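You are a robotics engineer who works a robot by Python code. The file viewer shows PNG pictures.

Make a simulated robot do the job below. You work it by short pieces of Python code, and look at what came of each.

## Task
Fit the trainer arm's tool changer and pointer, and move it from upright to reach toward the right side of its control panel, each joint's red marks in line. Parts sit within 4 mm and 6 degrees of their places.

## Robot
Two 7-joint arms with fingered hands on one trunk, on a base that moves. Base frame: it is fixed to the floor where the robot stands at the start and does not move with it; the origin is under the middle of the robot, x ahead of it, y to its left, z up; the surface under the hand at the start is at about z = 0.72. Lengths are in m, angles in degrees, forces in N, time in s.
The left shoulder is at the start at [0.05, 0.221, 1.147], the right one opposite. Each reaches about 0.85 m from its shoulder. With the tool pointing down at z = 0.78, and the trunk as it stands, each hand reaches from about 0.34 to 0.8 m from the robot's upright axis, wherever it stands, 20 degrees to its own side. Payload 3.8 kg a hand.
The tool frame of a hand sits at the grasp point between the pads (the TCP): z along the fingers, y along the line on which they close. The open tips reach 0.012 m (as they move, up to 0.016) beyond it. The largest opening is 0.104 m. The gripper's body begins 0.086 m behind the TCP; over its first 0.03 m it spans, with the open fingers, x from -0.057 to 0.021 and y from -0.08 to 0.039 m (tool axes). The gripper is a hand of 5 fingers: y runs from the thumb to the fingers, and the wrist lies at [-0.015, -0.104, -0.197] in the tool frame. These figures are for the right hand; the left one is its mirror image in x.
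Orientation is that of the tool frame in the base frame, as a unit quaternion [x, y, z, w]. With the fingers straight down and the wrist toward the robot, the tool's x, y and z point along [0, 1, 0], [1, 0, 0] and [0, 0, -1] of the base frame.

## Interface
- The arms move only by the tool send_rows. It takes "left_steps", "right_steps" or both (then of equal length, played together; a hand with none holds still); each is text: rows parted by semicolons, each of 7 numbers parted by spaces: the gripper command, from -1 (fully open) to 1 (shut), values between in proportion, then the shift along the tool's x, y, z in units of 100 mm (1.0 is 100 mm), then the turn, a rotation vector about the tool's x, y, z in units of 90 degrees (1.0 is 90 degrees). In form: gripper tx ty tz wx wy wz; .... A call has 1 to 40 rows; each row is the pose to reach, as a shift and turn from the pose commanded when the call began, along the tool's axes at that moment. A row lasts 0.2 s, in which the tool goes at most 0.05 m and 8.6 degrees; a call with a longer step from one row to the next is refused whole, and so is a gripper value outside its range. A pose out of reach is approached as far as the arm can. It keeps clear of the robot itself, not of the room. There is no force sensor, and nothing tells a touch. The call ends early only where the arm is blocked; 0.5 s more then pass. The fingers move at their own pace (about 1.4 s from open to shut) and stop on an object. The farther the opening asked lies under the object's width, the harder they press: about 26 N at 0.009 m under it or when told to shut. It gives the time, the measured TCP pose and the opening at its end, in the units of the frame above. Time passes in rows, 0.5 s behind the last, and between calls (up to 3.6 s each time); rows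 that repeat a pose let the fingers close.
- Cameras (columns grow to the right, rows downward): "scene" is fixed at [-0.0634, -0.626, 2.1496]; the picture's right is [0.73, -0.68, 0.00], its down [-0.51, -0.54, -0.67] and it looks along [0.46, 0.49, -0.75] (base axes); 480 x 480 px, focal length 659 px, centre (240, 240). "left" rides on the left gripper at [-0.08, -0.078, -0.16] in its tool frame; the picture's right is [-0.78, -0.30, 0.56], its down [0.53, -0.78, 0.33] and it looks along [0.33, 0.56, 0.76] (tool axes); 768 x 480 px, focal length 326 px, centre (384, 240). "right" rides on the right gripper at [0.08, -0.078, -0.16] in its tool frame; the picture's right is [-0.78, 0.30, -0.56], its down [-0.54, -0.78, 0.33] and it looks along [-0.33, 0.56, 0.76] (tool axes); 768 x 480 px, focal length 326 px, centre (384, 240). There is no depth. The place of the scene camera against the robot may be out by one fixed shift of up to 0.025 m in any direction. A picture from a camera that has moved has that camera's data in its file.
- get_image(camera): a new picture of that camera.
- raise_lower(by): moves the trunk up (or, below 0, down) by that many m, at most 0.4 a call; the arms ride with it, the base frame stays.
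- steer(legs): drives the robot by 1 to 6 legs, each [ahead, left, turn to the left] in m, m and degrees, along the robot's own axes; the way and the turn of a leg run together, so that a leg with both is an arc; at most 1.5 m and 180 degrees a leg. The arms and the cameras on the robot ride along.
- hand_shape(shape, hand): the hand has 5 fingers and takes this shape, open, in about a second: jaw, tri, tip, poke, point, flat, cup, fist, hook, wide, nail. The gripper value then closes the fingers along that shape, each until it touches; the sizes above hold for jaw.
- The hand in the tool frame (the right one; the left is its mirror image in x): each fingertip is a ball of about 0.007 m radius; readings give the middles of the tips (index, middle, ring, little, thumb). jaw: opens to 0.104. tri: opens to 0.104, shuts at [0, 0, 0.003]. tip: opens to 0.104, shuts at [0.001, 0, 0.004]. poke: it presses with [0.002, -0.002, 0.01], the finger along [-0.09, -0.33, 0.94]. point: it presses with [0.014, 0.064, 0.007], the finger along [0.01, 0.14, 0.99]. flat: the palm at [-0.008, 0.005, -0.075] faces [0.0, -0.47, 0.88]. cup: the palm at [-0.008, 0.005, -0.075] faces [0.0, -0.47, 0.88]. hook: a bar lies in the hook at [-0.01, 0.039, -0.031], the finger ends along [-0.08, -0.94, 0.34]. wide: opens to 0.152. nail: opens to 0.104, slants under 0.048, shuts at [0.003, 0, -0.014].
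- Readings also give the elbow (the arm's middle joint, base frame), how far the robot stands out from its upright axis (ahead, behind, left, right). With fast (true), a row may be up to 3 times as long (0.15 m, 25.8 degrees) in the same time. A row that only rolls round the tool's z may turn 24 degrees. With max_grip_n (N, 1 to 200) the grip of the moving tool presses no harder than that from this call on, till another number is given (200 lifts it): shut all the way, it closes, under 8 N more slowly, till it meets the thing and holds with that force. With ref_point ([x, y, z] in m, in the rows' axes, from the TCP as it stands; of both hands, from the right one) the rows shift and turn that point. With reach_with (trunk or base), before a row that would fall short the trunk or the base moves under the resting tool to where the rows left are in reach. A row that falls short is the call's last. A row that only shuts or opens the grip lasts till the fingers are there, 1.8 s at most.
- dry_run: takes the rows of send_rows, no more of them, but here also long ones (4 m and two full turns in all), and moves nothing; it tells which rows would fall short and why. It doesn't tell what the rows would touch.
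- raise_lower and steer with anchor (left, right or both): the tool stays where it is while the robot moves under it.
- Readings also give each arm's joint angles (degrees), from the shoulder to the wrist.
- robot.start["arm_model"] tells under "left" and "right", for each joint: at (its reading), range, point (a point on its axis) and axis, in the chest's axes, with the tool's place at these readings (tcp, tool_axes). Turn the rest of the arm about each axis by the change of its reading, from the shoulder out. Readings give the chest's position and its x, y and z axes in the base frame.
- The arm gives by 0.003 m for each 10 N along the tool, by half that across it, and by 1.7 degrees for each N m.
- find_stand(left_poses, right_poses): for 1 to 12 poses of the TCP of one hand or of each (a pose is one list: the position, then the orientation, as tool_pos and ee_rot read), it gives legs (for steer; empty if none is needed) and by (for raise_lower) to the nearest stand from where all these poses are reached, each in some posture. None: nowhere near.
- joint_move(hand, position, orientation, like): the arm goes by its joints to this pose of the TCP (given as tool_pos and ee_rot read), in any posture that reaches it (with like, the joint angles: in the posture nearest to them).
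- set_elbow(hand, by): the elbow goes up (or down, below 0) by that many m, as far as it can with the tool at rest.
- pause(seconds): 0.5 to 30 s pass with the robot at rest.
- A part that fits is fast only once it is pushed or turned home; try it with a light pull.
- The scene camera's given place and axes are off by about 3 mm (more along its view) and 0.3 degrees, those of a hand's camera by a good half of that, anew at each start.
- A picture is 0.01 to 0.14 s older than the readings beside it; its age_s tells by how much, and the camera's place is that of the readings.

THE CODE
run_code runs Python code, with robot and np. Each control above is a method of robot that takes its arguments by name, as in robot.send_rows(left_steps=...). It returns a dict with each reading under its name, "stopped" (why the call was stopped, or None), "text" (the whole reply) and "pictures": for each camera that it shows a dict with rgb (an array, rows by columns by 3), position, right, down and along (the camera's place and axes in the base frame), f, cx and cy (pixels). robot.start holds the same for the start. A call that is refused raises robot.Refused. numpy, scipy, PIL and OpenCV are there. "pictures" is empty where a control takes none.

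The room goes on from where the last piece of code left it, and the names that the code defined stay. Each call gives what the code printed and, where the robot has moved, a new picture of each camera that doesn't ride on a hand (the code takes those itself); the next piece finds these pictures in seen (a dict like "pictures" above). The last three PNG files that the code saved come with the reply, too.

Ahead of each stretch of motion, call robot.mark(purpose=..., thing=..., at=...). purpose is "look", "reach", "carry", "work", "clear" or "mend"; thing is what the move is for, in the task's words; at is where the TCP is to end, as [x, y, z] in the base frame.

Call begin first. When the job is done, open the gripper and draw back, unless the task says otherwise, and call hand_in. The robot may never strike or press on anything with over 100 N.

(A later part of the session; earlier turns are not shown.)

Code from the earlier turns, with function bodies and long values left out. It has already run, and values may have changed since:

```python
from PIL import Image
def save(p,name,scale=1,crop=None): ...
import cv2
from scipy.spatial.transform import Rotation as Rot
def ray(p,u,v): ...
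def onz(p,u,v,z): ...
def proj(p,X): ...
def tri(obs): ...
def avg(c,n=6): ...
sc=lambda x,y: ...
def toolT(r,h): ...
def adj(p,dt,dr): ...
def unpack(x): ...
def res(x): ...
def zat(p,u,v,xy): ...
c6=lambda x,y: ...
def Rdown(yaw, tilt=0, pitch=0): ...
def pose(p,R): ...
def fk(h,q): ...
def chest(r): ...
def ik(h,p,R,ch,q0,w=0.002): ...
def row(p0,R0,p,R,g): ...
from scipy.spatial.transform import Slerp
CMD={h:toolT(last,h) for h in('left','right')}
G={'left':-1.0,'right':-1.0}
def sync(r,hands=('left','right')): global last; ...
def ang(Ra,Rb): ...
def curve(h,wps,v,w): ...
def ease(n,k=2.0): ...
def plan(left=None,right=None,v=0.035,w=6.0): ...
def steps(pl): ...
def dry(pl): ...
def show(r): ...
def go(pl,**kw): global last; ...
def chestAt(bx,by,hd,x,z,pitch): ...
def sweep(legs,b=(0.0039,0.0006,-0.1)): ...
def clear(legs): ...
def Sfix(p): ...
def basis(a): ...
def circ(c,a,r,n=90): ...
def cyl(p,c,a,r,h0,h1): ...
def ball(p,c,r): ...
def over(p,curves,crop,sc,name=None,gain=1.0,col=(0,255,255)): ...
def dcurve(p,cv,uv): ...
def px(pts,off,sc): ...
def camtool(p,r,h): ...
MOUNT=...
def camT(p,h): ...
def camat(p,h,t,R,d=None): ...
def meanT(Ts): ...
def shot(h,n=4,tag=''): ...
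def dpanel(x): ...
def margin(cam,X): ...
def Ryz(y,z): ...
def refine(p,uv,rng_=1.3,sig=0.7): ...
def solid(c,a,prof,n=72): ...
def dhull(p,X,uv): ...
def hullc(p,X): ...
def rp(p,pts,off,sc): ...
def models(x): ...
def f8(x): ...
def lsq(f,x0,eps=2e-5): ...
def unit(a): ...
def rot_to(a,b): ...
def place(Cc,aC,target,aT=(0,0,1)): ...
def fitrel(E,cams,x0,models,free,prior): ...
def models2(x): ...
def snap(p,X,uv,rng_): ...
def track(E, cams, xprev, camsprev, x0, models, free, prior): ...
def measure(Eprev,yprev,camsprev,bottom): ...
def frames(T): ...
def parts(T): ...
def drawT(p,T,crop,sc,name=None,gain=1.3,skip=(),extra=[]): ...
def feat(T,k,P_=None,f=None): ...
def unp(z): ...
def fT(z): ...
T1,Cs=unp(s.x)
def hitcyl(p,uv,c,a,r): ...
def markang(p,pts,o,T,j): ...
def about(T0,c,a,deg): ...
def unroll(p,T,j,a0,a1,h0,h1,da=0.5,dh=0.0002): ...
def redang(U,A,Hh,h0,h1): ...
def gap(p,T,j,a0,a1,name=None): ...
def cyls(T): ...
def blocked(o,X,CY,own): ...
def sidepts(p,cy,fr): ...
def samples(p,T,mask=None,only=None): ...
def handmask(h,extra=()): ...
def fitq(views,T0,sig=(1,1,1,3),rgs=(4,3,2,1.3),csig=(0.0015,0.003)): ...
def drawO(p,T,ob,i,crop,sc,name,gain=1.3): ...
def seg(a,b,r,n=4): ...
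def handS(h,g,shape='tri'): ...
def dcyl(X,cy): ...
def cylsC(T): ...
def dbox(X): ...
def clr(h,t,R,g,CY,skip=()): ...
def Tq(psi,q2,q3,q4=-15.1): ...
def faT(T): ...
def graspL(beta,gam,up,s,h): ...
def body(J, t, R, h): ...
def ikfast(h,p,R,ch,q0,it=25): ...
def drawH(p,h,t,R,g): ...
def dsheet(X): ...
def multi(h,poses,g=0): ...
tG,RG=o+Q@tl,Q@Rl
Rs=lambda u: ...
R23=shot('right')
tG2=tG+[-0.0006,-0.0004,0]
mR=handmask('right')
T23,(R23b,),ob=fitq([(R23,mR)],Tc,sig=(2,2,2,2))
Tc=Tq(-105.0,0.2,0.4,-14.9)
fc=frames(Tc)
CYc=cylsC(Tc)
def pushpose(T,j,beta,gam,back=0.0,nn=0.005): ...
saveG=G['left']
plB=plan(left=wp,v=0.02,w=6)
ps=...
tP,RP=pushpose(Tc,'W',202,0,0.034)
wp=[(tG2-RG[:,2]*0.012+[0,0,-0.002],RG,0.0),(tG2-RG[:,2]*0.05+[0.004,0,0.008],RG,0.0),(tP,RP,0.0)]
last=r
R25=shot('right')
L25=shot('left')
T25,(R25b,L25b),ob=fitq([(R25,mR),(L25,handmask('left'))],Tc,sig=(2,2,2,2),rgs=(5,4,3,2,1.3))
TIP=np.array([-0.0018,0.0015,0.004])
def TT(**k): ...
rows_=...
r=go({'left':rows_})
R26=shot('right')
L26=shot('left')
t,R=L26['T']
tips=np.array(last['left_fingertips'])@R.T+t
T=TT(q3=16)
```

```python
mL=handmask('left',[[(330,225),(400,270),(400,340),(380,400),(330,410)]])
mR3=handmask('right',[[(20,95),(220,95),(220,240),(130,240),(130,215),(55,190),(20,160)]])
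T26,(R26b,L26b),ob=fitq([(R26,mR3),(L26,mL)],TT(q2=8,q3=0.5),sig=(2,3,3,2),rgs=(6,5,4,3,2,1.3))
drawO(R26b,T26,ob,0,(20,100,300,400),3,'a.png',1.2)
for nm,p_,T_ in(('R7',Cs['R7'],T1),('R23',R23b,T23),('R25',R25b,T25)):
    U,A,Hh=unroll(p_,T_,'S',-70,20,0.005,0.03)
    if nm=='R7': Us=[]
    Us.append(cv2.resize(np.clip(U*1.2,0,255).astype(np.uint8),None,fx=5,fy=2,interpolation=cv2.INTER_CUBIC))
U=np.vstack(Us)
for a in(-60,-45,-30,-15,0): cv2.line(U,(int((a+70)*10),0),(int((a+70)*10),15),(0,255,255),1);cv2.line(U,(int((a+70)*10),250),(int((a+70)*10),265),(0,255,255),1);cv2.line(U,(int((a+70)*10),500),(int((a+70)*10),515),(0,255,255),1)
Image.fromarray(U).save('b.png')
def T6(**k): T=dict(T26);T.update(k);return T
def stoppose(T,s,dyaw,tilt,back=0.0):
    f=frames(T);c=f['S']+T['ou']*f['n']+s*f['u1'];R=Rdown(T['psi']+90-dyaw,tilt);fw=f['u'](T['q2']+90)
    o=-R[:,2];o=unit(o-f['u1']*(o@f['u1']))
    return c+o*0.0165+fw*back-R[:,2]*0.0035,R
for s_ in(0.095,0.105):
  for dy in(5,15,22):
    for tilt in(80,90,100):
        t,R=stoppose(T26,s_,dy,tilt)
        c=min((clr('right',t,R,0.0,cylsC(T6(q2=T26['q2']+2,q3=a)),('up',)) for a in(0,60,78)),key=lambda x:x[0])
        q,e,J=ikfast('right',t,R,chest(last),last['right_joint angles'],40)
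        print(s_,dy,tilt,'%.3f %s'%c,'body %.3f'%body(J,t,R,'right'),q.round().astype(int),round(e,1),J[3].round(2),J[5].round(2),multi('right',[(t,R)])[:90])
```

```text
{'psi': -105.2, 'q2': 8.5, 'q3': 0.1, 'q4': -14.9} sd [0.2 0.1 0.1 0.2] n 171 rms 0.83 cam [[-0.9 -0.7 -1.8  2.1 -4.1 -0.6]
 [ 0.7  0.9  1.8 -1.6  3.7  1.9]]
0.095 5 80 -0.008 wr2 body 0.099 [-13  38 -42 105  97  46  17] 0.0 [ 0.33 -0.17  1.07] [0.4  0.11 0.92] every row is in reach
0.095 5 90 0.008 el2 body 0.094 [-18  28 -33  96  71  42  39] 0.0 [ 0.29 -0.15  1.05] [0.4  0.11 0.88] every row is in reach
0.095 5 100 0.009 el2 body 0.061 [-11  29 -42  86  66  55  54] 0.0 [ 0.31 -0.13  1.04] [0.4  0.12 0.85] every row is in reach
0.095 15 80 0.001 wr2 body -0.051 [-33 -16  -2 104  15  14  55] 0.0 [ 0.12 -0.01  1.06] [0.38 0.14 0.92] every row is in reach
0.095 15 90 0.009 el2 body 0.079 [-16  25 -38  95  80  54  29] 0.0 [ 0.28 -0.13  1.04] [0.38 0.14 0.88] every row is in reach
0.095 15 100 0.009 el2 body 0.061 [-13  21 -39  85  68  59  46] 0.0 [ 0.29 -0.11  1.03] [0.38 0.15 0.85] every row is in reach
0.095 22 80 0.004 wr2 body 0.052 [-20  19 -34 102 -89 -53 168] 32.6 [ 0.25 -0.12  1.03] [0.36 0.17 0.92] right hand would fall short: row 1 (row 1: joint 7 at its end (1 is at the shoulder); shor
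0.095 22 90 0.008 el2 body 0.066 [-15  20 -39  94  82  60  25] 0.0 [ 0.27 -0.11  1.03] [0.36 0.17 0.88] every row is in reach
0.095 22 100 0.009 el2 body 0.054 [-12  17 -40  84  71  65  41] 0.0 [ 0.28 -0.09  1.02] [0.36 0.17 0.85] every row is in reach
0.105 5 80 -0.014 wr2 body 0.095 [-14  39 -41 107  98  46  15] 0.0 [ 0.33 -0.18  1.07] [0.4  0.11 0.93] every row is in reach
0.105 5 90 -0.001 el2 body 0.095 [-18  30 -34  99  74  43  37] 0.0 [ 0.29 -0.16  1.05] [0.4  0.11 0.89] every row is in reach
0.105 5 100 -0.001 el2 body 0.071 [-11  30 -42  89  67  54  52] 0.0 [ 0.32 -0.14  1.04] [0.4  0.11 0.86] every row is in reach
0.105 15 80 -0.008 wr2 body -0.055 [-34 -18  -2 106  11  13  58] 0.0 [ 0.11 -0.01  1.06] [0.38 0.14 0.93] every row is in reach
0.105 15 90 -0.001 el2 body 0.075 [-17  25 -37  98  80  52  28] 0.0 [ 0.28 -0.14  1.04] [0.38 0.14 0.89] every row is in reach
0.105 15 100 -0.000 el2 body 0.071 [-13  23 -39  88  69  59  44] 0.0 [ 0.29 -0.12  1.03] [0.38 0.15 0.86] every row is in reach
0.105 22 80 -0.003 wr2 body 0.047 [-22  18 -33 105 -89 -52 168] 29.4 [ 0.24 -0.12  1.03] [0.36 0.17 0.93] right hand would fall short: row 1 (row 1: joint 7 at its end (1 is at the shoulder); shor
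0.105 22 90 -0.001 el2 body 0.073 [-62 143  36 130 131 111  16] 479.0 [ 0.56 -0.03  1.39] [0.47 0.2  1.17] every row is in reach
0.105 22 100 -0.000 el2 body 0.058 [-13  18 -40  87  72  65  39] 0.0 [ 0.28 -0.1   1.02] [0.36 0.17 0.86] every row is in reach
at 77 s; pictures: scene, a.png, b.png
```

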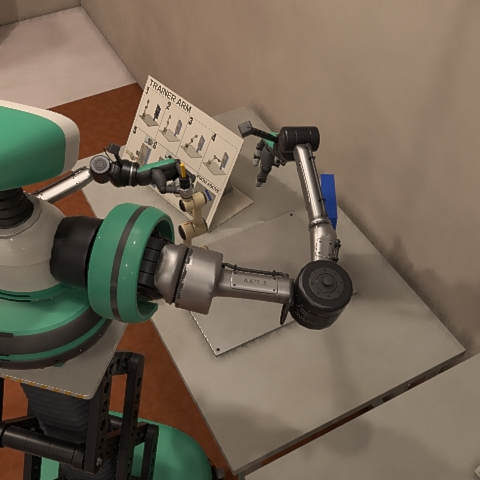

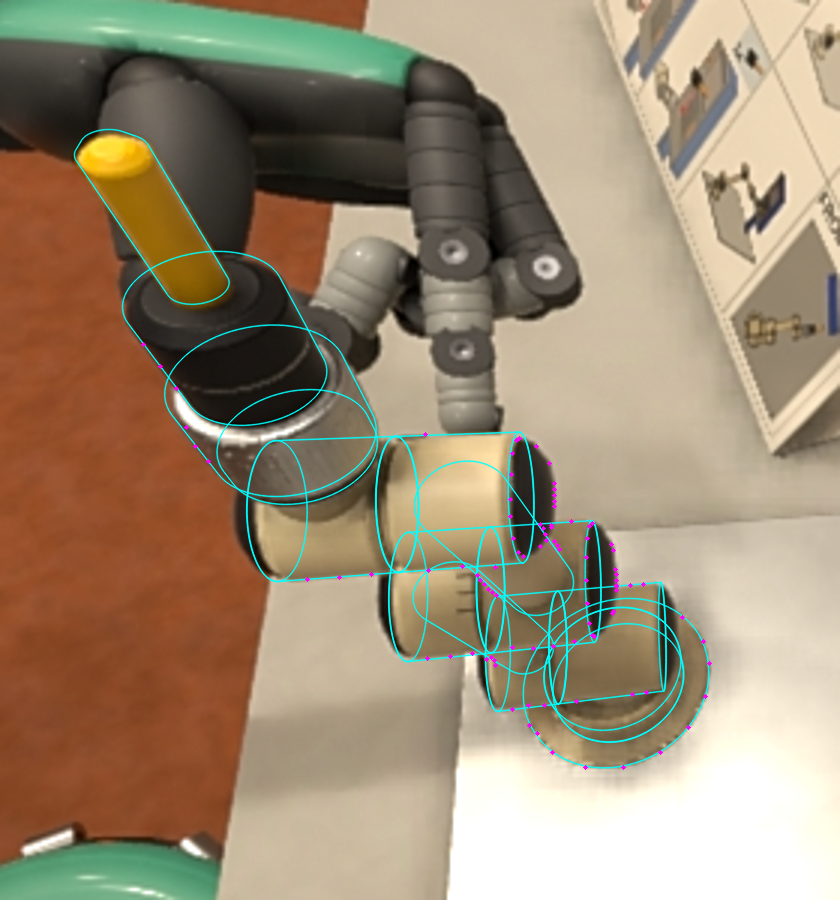

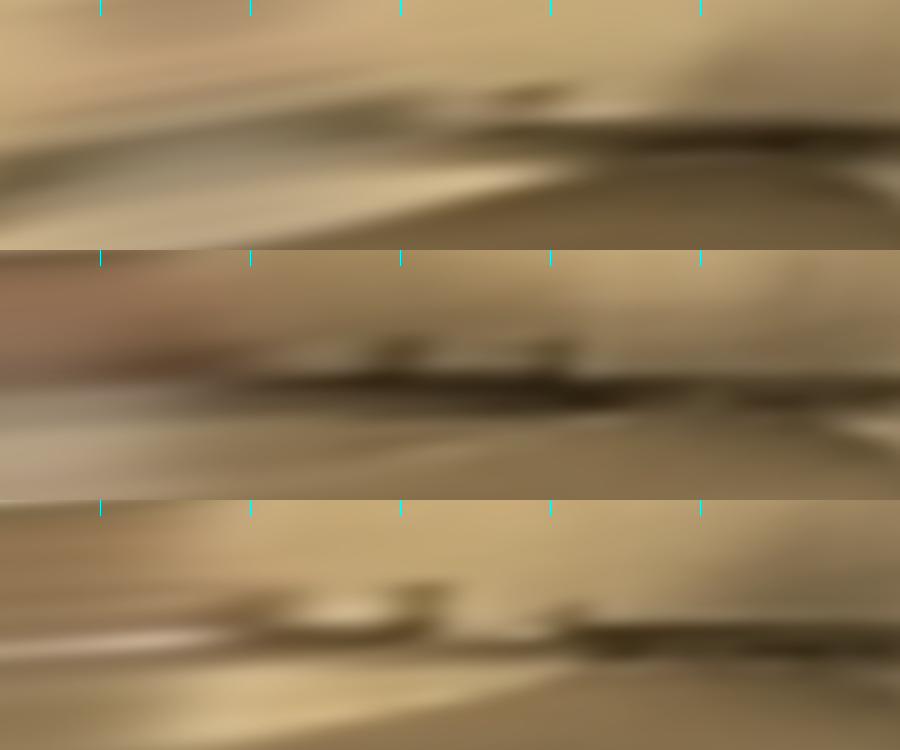

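```python
CMD['right']=meanT([R23['T'],R25['T'],R26['T'],CMD['right']]) 
tSt,RSt=stoppose(T26,0.093,10,93)
tpre,_=stoppose(T26,0.093,10,93,0.03)
sl=Slerp([0,1],Rot.from_matrix([CMD['right'][1],RSt]));Rs=lambda u:sl(u).as_matrix()
wp=[([0.635,0.135,1.0],Rs(0.5),0.6),(tpre+[0.003,-0.02,0.008],Rs(0.93),0.95),(tpre,RSt,1.0)]
plC=plan(right=wp,v=0.035,w=6.5)
q=last['right_joint angles'];CY=cylsC(T26)
for x in plC['right']:
    q,e,J=ikfast('right',x[0],x[1],chest(last),q,10);c=clr('right',x[0],x[1],0.052*(1-x[2]),CY)
    print(x[0].round(3),'%.3f %s body %.3f'%(*c,body(J,x[0],x[1],'right')),q.round().astype(int),round(e,1))
dry(plC)
for a in(0,25,50,78):
    T=T6(q2=10,q3=a);t,R=pushpose(T,'W',202,0);PL_,rL_=handS('left',0.0);XL=PL_@R.T+t;PR_,rR_=handS('right',0);X=PR_@RSt.T+tSt
    print(a,clr('right',tSt,RSt,0,cylsC(T),('up',)),'hands',(np.linalg.norm(X[:,None]-XL[None],axis=-1)-rR_[:,None]-rL_[None]).min())
```

```text
[0.698 0.149 1.135] 0.129 wr1 body 0.155 [ 22  80 -14 111  93 -59  16] 0.0
[0.692 0.145 1.12 ] 0.121 wr1 body 0.140 [  9  94 -12 114 104 -41  15] 0.0
[0.684 0.141 1.101] 0.112 wr1 body 0.123 [ 13 102 -27 117 115 -25  11] 0.0
[0.676 0.138 1.081] 0.104 wr1 body 0.109 [ 22 102 -42 119 119 -15   8] 0.0
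[0.667 0.137 1.063] 0.098 wr1 body 0.099 [ 36 101 -61 121 125  -8   1] 0.0
[0.659 0.136 1.044] 0.093 wr1 body 0.093 [ 71 100 -99 122 130  -3  -7] 0.0
[0.649 0.135 1.026] 0.090 wr1 body 0.095 [ 110  106 -140  123  124   -2   -5] 0.0
[0.64  0.135 1.009] 0.090 wr1 body 0.104 [ 123  116 -143  124  119   -2   -6] 105.3
[0.63  0.136 0.991] 0.093 wr1 body 0.120 [ 128  130 -143  126  117   -4  -12] 159.9
[0.617 0.141 0.973] 0.089 el1 body 0.138 [ 131  143 -143  126  118   -7  -19] 195.8
[0.604 0.151 0.955] 0.075 el1 body 0.158 [ 133  143 -143  130  125   -5  -33] 250.5
[0.59  0.165 0.938] 0.062 el1 body 0.142 [ 136  143 -143  135  129   -4  -48] 319.7
[0.578 0.18  0.922] 0.053 el1 body 0.122 [ 140  143 -143  140  133   -5  -69] 399.7
[0.568 0.196 0.908] 0.045 el1 body 0.110 [ 144  143 -143  140  140   -4  -88] 466.0
[0.562 0.212 0.897] 0.039 el1 body 0.097 [ 149  143 -143  140  146   -5 -106] 533.5
[0.56  0.226 0.891] 0.032 up body 0.083 [ 154  143 -143  140  150   -5 -122] 593.0
[0.559 0.231 0.889] 0.028 up body 0.079 [ 157  143 -143  140  154   -4 -132] 624.7
[17] every row is in reach
right fingertips at the last pose, as now bent (base frame): [[0.587, 0.222, 0.9], [0.588, 0.223, 0.882], [0.529, 0.186, 0.863], [0.525, 0.181, 0.85], [0.531, 0.248, 0.891]]
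0 (np.float64(0.010894097521075494), 'el2') hands 0.11360978650518685
25 (np.float64(0.010894097521075494), 'el2') hands 0.1168214820708651
50 (np.float64(0.010894097521075494), 'el2') hands 0.09722407595889168
78 (np.float64(0.010894097521075494), 'el2') hands 0.05280320140270559
at 77 s; pictures: scene
```

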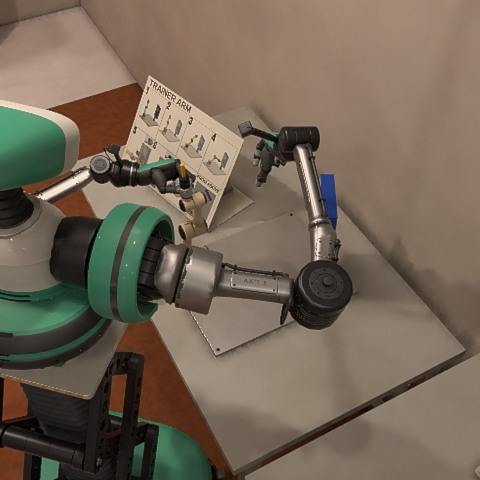

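```python
tS1,_=stoppose(T26,0.093,10,93,0.004)
robot.mark(purpose='reach',thing="trainer arm's upper arm",at=list(tSt))
plC=plan(right=[([0.635,0.135,1.0],Rs(0.5),0.6),(tpre+[0.003,-0.02,0.008],Rs(0.93),1.0),(tS1,RSt,1.0)],v=0.035,w=6.5)
plC['right']=plC['right'][:-1]+[(tS1*0.85+plC['right'][-2][0]*0.15,RSt,1.0),(tS1,RSt,1.0)]
r=go(plC);print(r['right_fingertips'],r['text'].split('\n')[-1])
R27=shot('right');L27=shot('left')
t,R=R27['T'];tips=np.array(last['right_fingertips'])@R.T+t
print([round(float(x),4) for x in dcyl(tips[[0,1,4]],cyls(T26)['up'])-0.007])
drawT(R27,T26,(60,60,520,460),3,'a.png',1.3,extra=[ball(R27,tips[i],0.007)[0] for i in(0,1,4)]);
```

```text
left [0.6012 0.2744 1.0559] err mm [1.3 0.2 0.9] deg [-0.2  0.1 -0.1] gap 0.0001 q [30.8, 16.5, -45.3, 87.8, 95.2, -38.1, 10.3] elbow [0.1454, 0.5004, 1.0664]
right [0.5651 0.256  0.8942] err mm [-0.8 -0.1  1.1] deg [0.  0.2 0.2] gap 0.0001 q [38.5, 40.5, -111.6, 93.6, 118.6, 91.8, 43.5] elbow [0.4824, -0.0847, 1.1074]
stopped None base [0.1465, 0.1634, 31.7] chest [0.1274, 0.1534, 1.3049] [0.8495, 0.5272, -0.0192] t 83.2
[[0.0087, -0.0005, 0.0022], [-0.01, -0.0059, -0.0011], [-0.0233, -0.0076, -0.0623], [-0.0362, -0.0082, -0.0679], [0.0006, 0.0122, -0.0045]] chest axes: [[0.8495, 0.5272, -0.0192], [-0.5273, 0.8497, 0.0], [0.0163, 0.0102, 0.9998]]
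[0.0031, 0.0088, 0.013]
at 83 s; pictures: scene, a.png
```

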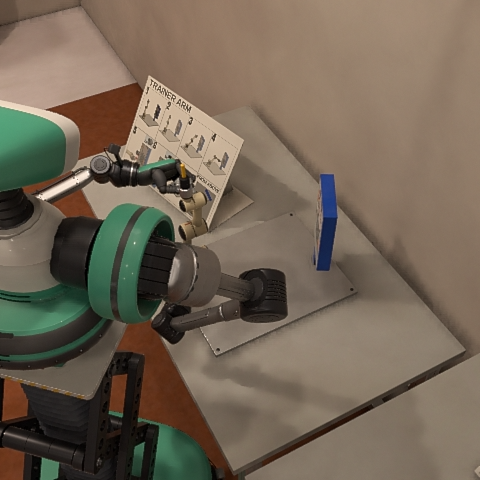

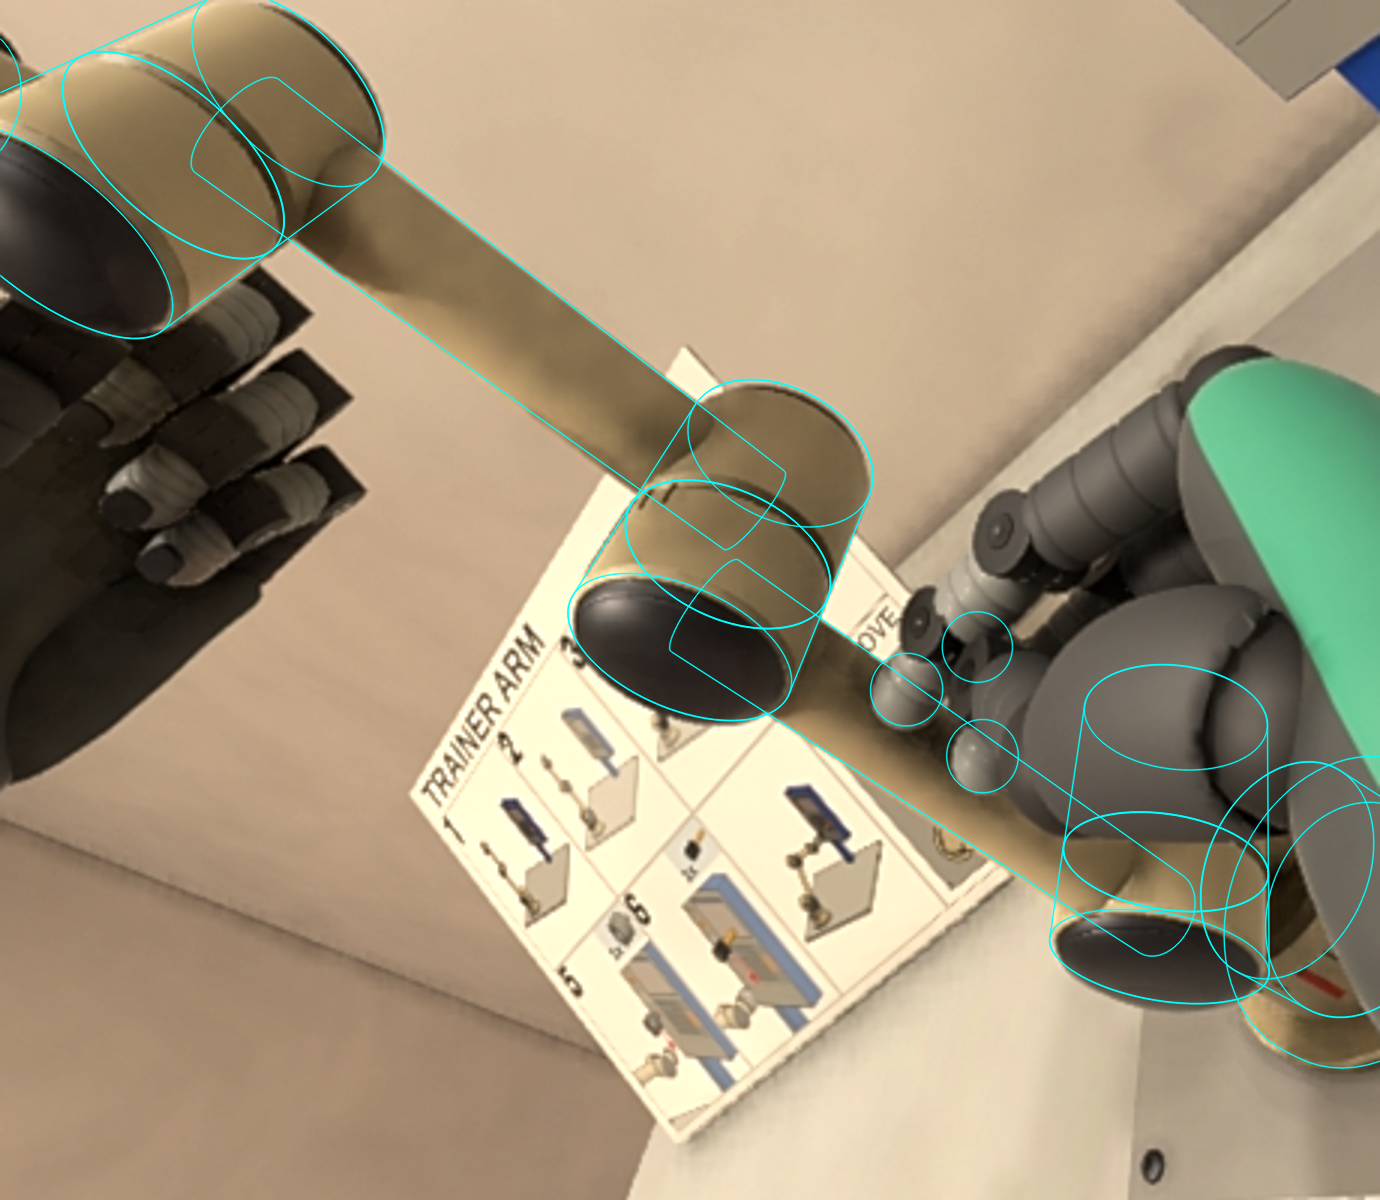

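```python
import inspect
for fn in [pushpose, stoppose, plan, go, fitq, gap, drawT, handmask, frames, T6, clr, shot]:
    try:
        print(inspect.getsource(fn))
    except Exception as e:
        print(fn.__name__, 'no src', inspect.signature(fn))
print(T26); print(CMD); print(G)
```

```text
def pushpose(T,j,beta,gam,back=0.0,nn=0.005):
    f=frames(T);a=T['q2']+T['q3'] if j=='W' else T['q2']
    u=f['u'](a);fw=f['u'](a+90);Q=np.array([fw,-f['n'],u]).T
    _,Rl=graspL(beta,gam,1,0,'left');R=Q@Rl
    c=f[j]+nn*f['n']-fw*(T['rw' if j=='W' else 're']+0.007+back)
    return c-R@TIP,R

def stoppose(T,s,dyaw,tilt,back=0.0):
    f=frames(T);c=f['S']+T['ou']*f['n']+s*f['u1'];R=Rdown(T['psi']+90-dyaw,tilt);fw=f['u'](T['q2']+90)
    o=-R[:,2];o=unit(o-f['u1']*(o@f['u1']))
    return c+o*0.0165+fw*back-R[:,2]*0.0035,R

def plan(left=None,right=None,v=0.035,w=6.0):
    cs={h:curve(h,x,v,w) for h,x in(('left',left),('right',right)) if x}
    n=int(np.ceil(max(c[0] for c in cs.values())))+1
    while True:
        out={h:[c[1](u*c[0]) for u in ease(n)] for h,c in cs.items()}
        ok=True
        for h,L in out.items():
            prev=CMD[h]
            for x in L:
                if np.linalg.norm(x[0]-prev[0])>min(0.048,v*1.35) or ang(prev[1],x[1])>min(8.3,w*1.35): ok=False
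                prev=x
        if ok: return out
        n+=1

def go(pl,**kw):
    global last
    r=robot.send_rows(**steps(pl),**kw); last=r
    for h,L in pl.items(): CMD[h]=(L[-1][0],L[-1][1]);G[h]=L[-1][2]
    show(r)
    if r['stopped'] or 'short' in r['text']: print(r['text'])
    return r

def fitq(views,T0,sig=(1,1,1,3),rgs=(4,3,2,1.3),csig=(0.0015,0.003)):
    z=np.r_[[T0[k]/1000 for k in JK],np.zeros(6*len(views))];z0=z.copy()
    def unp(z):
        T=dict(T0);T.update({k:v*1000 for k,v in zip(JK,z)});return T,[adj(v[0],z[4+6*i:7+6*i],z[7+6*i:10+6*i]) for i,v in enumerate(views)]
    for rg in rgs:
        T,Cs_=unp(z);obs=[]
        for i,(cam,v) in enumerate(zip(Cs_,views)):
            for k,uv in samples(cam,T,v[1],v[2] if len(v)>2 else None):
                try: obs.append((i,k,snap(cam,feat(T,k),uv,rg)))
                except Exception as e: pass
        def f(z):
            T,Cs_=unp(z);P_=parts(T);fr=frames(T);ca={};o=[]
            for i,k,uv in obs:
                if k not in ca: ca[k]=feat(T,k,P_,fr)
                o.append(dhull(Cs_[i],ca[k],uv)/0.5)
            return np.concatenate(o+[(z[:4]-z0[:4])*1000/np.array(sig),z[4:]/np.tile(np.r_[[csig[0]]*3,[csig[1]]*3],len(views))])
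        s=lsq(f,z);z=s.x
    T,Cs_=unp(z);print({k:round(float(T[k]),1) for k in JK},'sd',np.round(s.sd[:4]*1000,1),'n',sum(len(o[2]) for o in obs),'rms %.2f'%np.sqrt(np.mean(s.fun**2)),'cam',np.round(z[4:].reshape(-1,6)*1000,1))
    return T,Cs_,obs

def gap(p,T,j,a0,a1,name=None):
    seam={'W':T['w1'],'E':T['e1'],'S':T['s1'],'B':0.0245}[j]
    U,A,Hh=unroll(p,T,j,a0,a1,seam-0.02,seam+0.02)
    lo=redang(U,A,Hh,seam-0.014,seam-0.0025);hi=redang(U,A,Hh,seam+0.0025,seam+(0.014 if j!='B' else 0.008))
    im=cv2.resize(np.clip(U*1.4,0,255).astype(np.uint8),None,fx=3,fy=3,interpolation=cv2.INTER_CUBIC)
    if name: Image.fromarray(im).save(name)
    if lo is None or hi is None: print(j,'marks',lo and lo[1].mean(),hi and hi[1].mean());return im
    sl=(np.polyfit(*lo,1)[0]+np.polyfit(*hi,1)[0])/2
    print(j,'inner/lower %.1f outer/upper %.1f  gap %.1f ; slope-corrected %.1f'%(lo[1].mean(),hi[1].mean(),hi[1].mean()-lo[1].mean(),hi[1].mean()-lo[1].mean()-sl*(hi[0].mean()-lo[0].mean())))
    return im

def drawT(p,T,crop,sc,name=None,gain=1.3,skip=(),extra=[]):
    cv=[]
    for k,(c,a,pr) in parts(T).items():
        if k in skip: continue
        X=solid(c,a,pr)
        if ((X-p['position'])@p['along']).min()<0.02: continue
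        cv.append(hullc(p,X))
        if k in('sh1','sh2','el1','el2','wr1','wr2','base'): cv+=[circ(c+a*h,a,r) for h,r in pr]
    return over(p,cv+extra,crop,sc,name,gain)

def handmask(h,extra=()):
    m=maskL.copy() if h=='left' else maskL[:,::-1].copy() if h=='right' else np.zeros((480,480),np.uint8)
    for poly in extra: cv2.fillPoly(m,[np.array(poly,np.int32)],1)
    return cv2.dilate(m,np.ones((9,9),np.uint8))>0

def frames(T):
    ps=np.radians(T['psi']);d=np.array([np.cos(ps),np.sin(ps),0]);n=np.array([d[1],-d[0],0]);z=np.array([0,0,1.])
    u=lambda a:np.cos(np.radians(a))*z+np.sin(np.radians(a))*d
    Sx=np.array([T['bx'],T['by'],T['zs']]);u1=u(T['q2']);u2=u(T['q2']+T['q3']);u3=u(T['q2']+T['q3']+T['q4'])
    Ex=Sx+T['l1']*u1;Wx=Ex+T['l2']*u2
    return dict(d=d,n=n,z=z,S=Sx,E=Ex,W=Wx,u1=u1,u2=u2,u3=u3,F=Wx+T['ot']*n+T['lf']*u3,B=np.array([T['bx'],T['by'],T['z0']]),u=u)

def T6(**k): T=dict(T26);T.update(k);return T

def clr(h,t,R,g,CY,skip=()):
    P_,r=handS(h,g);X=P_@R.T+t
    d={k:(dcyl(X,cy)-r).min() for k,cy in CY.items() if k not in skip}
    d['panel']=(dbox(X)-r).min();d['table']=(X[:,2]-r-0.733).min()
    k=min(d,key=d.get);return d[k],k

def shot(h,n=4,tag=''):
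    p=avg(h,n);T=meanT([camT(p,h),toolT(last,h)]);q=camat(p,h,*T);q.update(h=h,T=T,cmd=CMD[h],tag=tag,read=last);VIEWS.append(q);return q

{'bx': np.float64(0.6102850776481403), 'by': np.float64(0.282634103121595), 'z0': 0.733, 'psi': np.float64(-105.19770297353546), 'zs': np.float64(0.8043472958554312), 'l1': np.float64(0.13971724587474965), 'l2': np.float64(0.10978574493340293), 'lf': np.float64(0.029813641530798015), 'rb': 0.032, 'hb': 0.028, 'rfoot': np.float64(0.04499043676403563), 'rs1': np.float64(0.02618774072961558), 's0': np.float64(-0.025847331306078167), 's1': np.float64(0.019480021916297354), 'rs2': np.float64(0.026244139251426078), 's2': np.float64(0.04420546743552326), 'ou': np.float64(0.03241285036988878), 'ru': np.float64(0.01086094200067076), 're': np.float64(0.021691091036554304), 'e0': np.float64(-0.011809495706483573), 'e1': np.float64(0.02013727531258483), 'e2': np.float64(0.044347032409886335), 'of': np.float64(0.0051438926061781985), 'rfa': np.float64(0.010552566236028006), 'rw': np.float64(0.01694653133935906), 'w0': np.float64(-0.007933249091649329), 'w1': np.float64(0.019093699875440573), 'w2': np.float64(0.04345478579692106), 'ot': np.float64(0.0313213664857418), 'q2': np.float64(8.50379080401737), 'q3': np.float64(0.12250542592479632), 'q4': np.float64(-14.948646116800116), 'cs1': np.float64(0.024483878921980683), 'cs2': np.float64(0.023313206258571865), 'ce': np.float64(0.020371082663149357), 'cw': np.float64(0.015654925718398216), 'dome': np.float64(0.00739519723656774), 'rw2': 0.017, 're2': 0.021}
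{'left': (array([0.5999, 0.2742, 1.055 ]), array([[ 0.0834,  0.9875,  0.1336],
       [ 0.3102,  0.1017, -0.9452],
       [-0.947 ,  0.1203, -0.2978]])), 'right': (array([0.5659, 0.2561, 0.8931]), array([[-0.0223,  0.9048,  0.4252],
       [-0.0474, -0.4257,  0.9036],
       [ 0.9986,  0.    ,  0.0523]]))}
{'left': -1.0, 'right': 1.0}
at 83 s; pictures: none, as the robot has not moved
```

```python
pL=shot('left');pR=shot('right')
ps=robot.get_image(camera='scene')['pictures']['scene']
drawT(pL,T26,(0,0,768,480),1.5,'a.png');drawT(pR,T26,(0,0,768,480),1.5,'b.png')
Image.fromarray(ps['rgb']).resize((960,960),Image.LANCZOS).save('c.png')
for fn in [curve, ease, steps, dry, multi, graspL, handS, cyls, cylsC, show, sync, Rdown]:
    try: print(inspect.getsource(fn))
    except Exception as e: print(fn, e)
print(TIP)
```

```text
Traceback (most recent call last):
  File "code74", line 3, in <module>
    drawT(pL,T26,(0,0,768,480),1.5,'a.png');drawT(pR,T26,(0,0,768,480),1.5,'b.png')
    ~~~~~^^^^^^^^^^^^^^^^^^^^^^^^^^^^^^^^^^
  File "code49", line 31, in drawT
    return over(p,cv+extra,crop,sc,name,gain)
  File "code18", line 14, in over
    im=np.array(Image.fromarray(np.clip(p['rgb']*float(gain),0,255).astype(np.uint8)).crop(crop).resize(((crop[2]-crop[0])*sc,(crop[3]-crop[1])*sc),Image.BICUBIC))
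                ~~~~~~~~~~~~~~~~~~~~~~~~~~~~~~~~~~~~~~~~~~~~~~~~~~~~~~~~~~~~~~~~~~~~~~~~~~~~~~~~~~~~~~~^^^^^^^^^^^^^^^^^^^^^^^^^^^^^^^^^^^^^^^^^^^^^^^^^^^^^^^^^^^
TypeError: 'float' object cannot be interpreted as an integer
at 83 s; pictures: none, as the robot has not moved
```

```python
drawT(pL,T26,(0,0,768,480),2,'a.png');drawT(pR,T26,(0,0,768,480),2,'b.png')
Image.fromarray(ps['rgb']).resize((960,960),Image.LANCZOS).save('c.png')
print(TIP)
```

```text
[-0.0018  0.0015  0.004 ]
at 83 s; pictures: a.png, b.png, c.png
```

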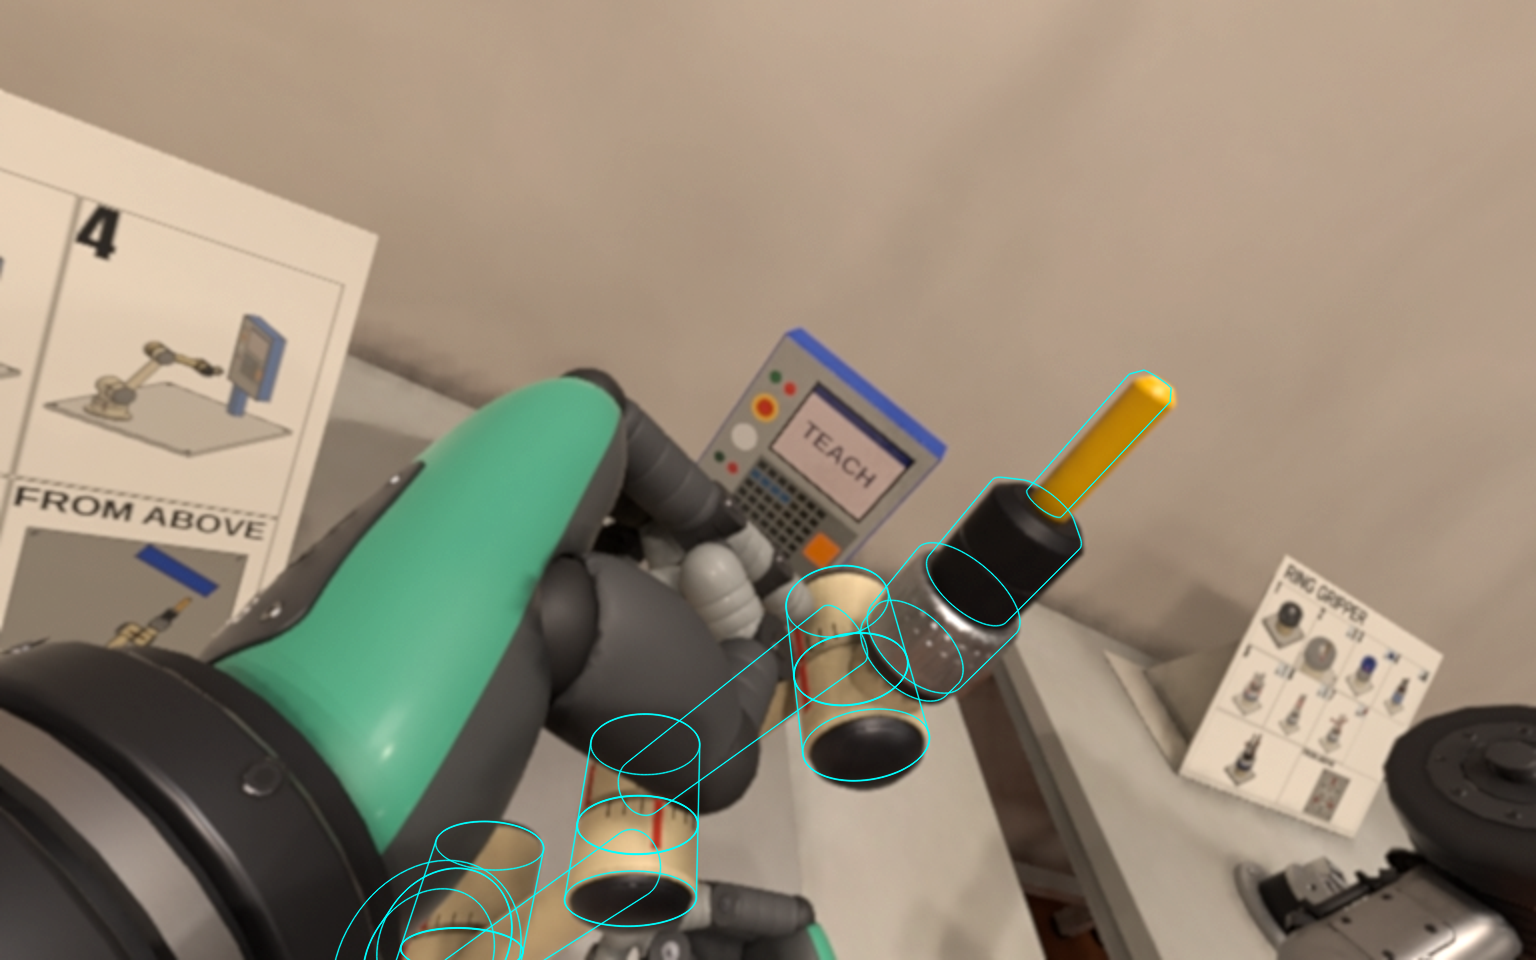

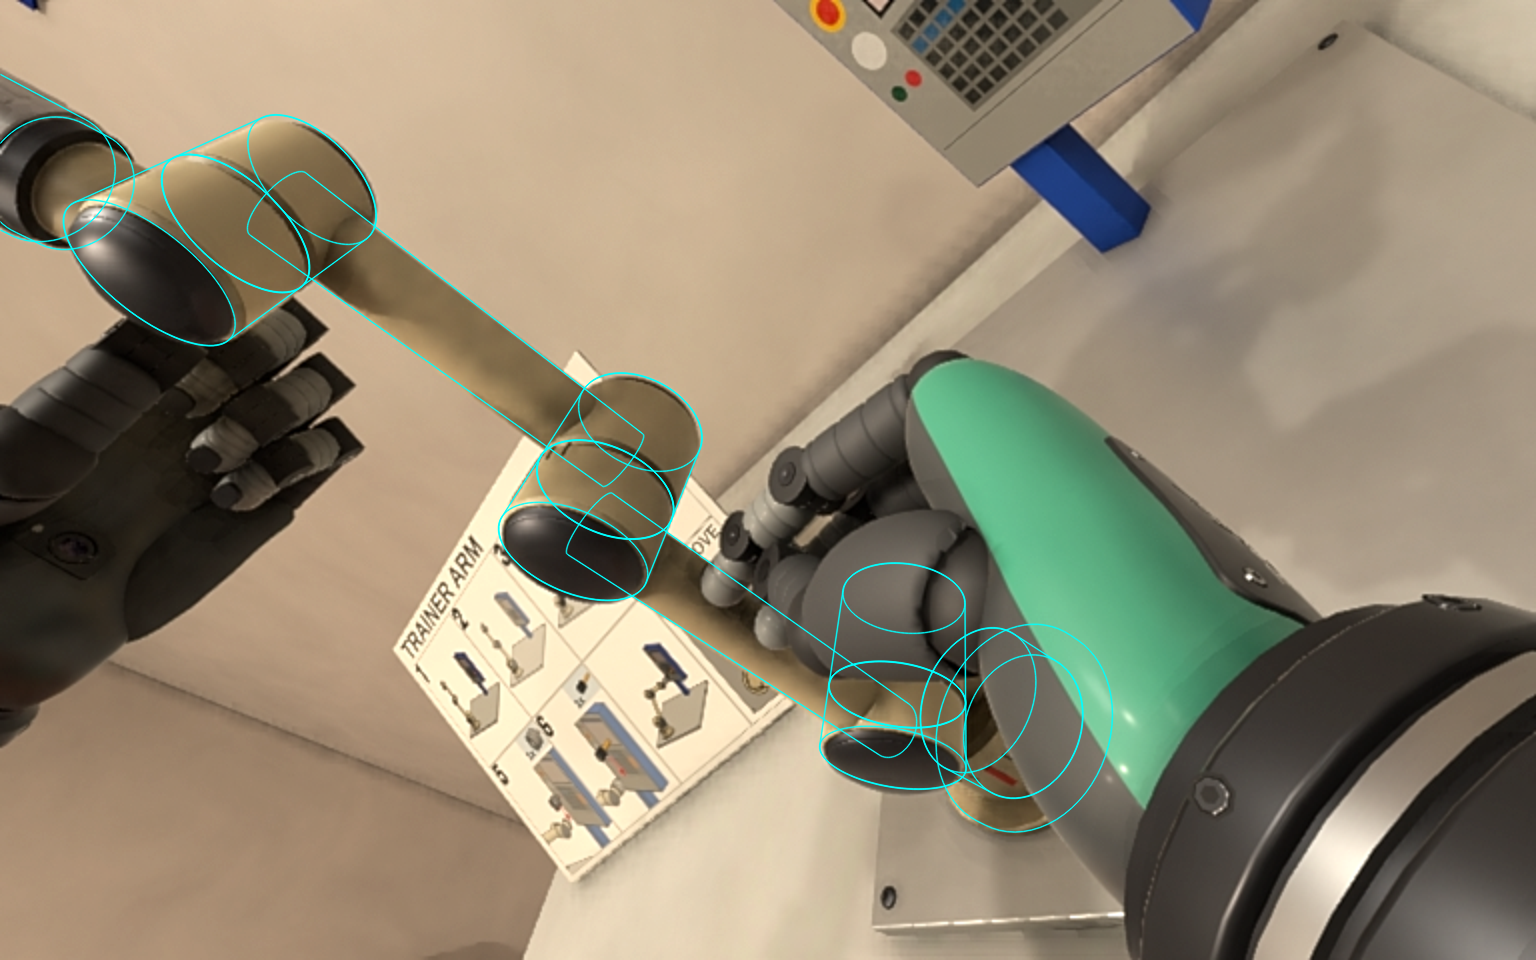

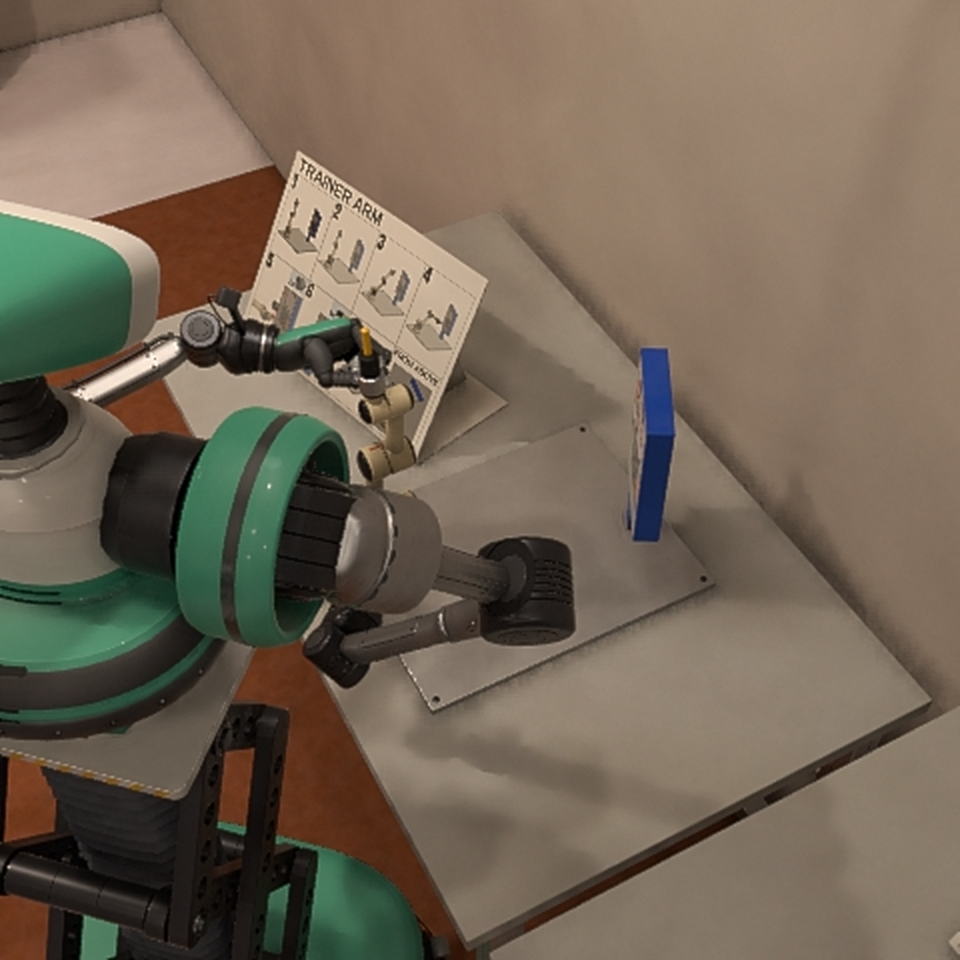

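```python
def tipOf(t,R): return t+R@TIP
def elbpose(q2,q3,aR=None,back=0.0,gam=0):
    T=T6(q2=q2,q3=q3);t,R=pushpose(T,'W',202,gam,back)
    c=tipOf(t,R)
    if aR is not None:
        _,R=pushpose(T6(q2=0,q3=aR),'W',202,gam)
    return c-R@TIP,R
f=frames(T26)
print('tip now rel W',np.round([ (tipOf(*CMD['left'])-f['W'])@v for v in (f['u'](8.6+90),f['n'],f['u2'])],4))
q2s=10.0
wp=[(*elbpose(q2s,0,20.5),-1),(*elbpose(q2s,8,24),-1),(*elbpose(q2s,16,29),-1),(*elbpose(q2s,24,35),-1)]
for w in wp: print(w[0],ang(w[1],CMD['left'][1]))
pl=plan(left=wp,v=0.012,w=5.0);dry(pl)
for q3,w in zip((0,8,16,24),wp):
    T=T6(q2=q2s,q3=q3);CY=cylsC(T)
    print(q3,'right clr',clr('right',*CMD['right'],0.0,CY,skip=('ua','up','upper')))
print(cylsC(T26).keys())
```

```text
tip now rel W [-0.0232  0.005   0.0012]
[0.5984 0.2691 1.0536] 1.7711134727027509
[0.5943 0.254  1.0534] 5.267380954326686
[0.5903 0.2391 1.0511] 10.266461043202524
[0.5864 0.2247 1.0467] 16.26610258251284
[6] every row is in reach
left fingertips at the last pose, as now bent (base frame): [[0.586, 0.22, 1.047], [0.577, 0.268, 1.064], [0.574, 0.283, 1.055], [0.573, 0.296, 1.047], [0.576, 0.255, 1.073]]
0 right clr (np.float64(0.012327417292757804), 'el2')
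8 right clr (np.float64(0.012327417292757804), 'el2')
16 right clr (np.float64(0.012327417292757804), 'el2')
24 right clr (np.float64(0.012327417292757804), 'el2')
dict_keys(['foot', 'base', 'sh1', 'sh2', 'up', 'el2', 'el1', 'fa', 'wr1', 'wr2', 'fd', 'cb', 'pb', 'ps', 'neck', 'tur'])
at 83 s; pictures: scene
```

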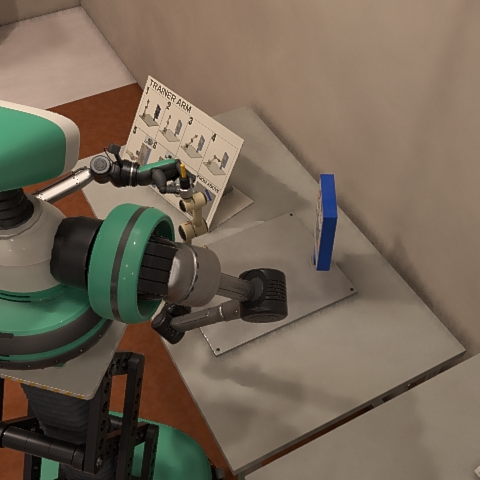

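```python
robot.mark(purpose='work',thing="trainer arm's elbow joint",at=[float(x) for x in wp[-1][0]])
r=go(pl)
pL=shot('left');pR=shot('right')
Tg=T6(q2=10,q3=23)
drawT(pL,Tg,(0,0,768,480),2,'a.png');drawT(pR,Tg,(0,0,768,480),2,'b.png')
print(r['right_fingertips'] if 'right_fingertips' in r else [k for k in r])
```

```text
left [0.5861 0.2234 1.0464] err mm [-0.3 -1.3 -0.3] deg [ 0.   0.  -0.2] gap 0.0001 q [33.6, 18.1, -54.6, 97.9, 68.2, -33.9, 27.1] elbow [0.1523, 0.5078, 1.0738]
right [0.5649 0.2546 0.8932] err mm [-1.  -1.5  0.1] deg [-0.1  0.   0.2] gap 0.0001 q [38.4, 40.7, -111.8, 93.6, 118.6, 92.0, 43.6] elbow [0.4819, -0.0872, 1.1061]
stopped None base [0.1465, 0.1634, 31.7] chest [0.1257, 0.1529, 1.3056] [0.8495, 0.5272, -0.0188] t 84.7
[[0.0069, -0.0001, 0.002], [-0.0101, -0.008, -0.0025], [-0.0248, -0.0042, -0.0656], [-0.0366, -0.0058, -0.0711], [-0.0007, 0.0109, -0.0046]]
at 85 s; pictures: scene, a.png, b.png
```

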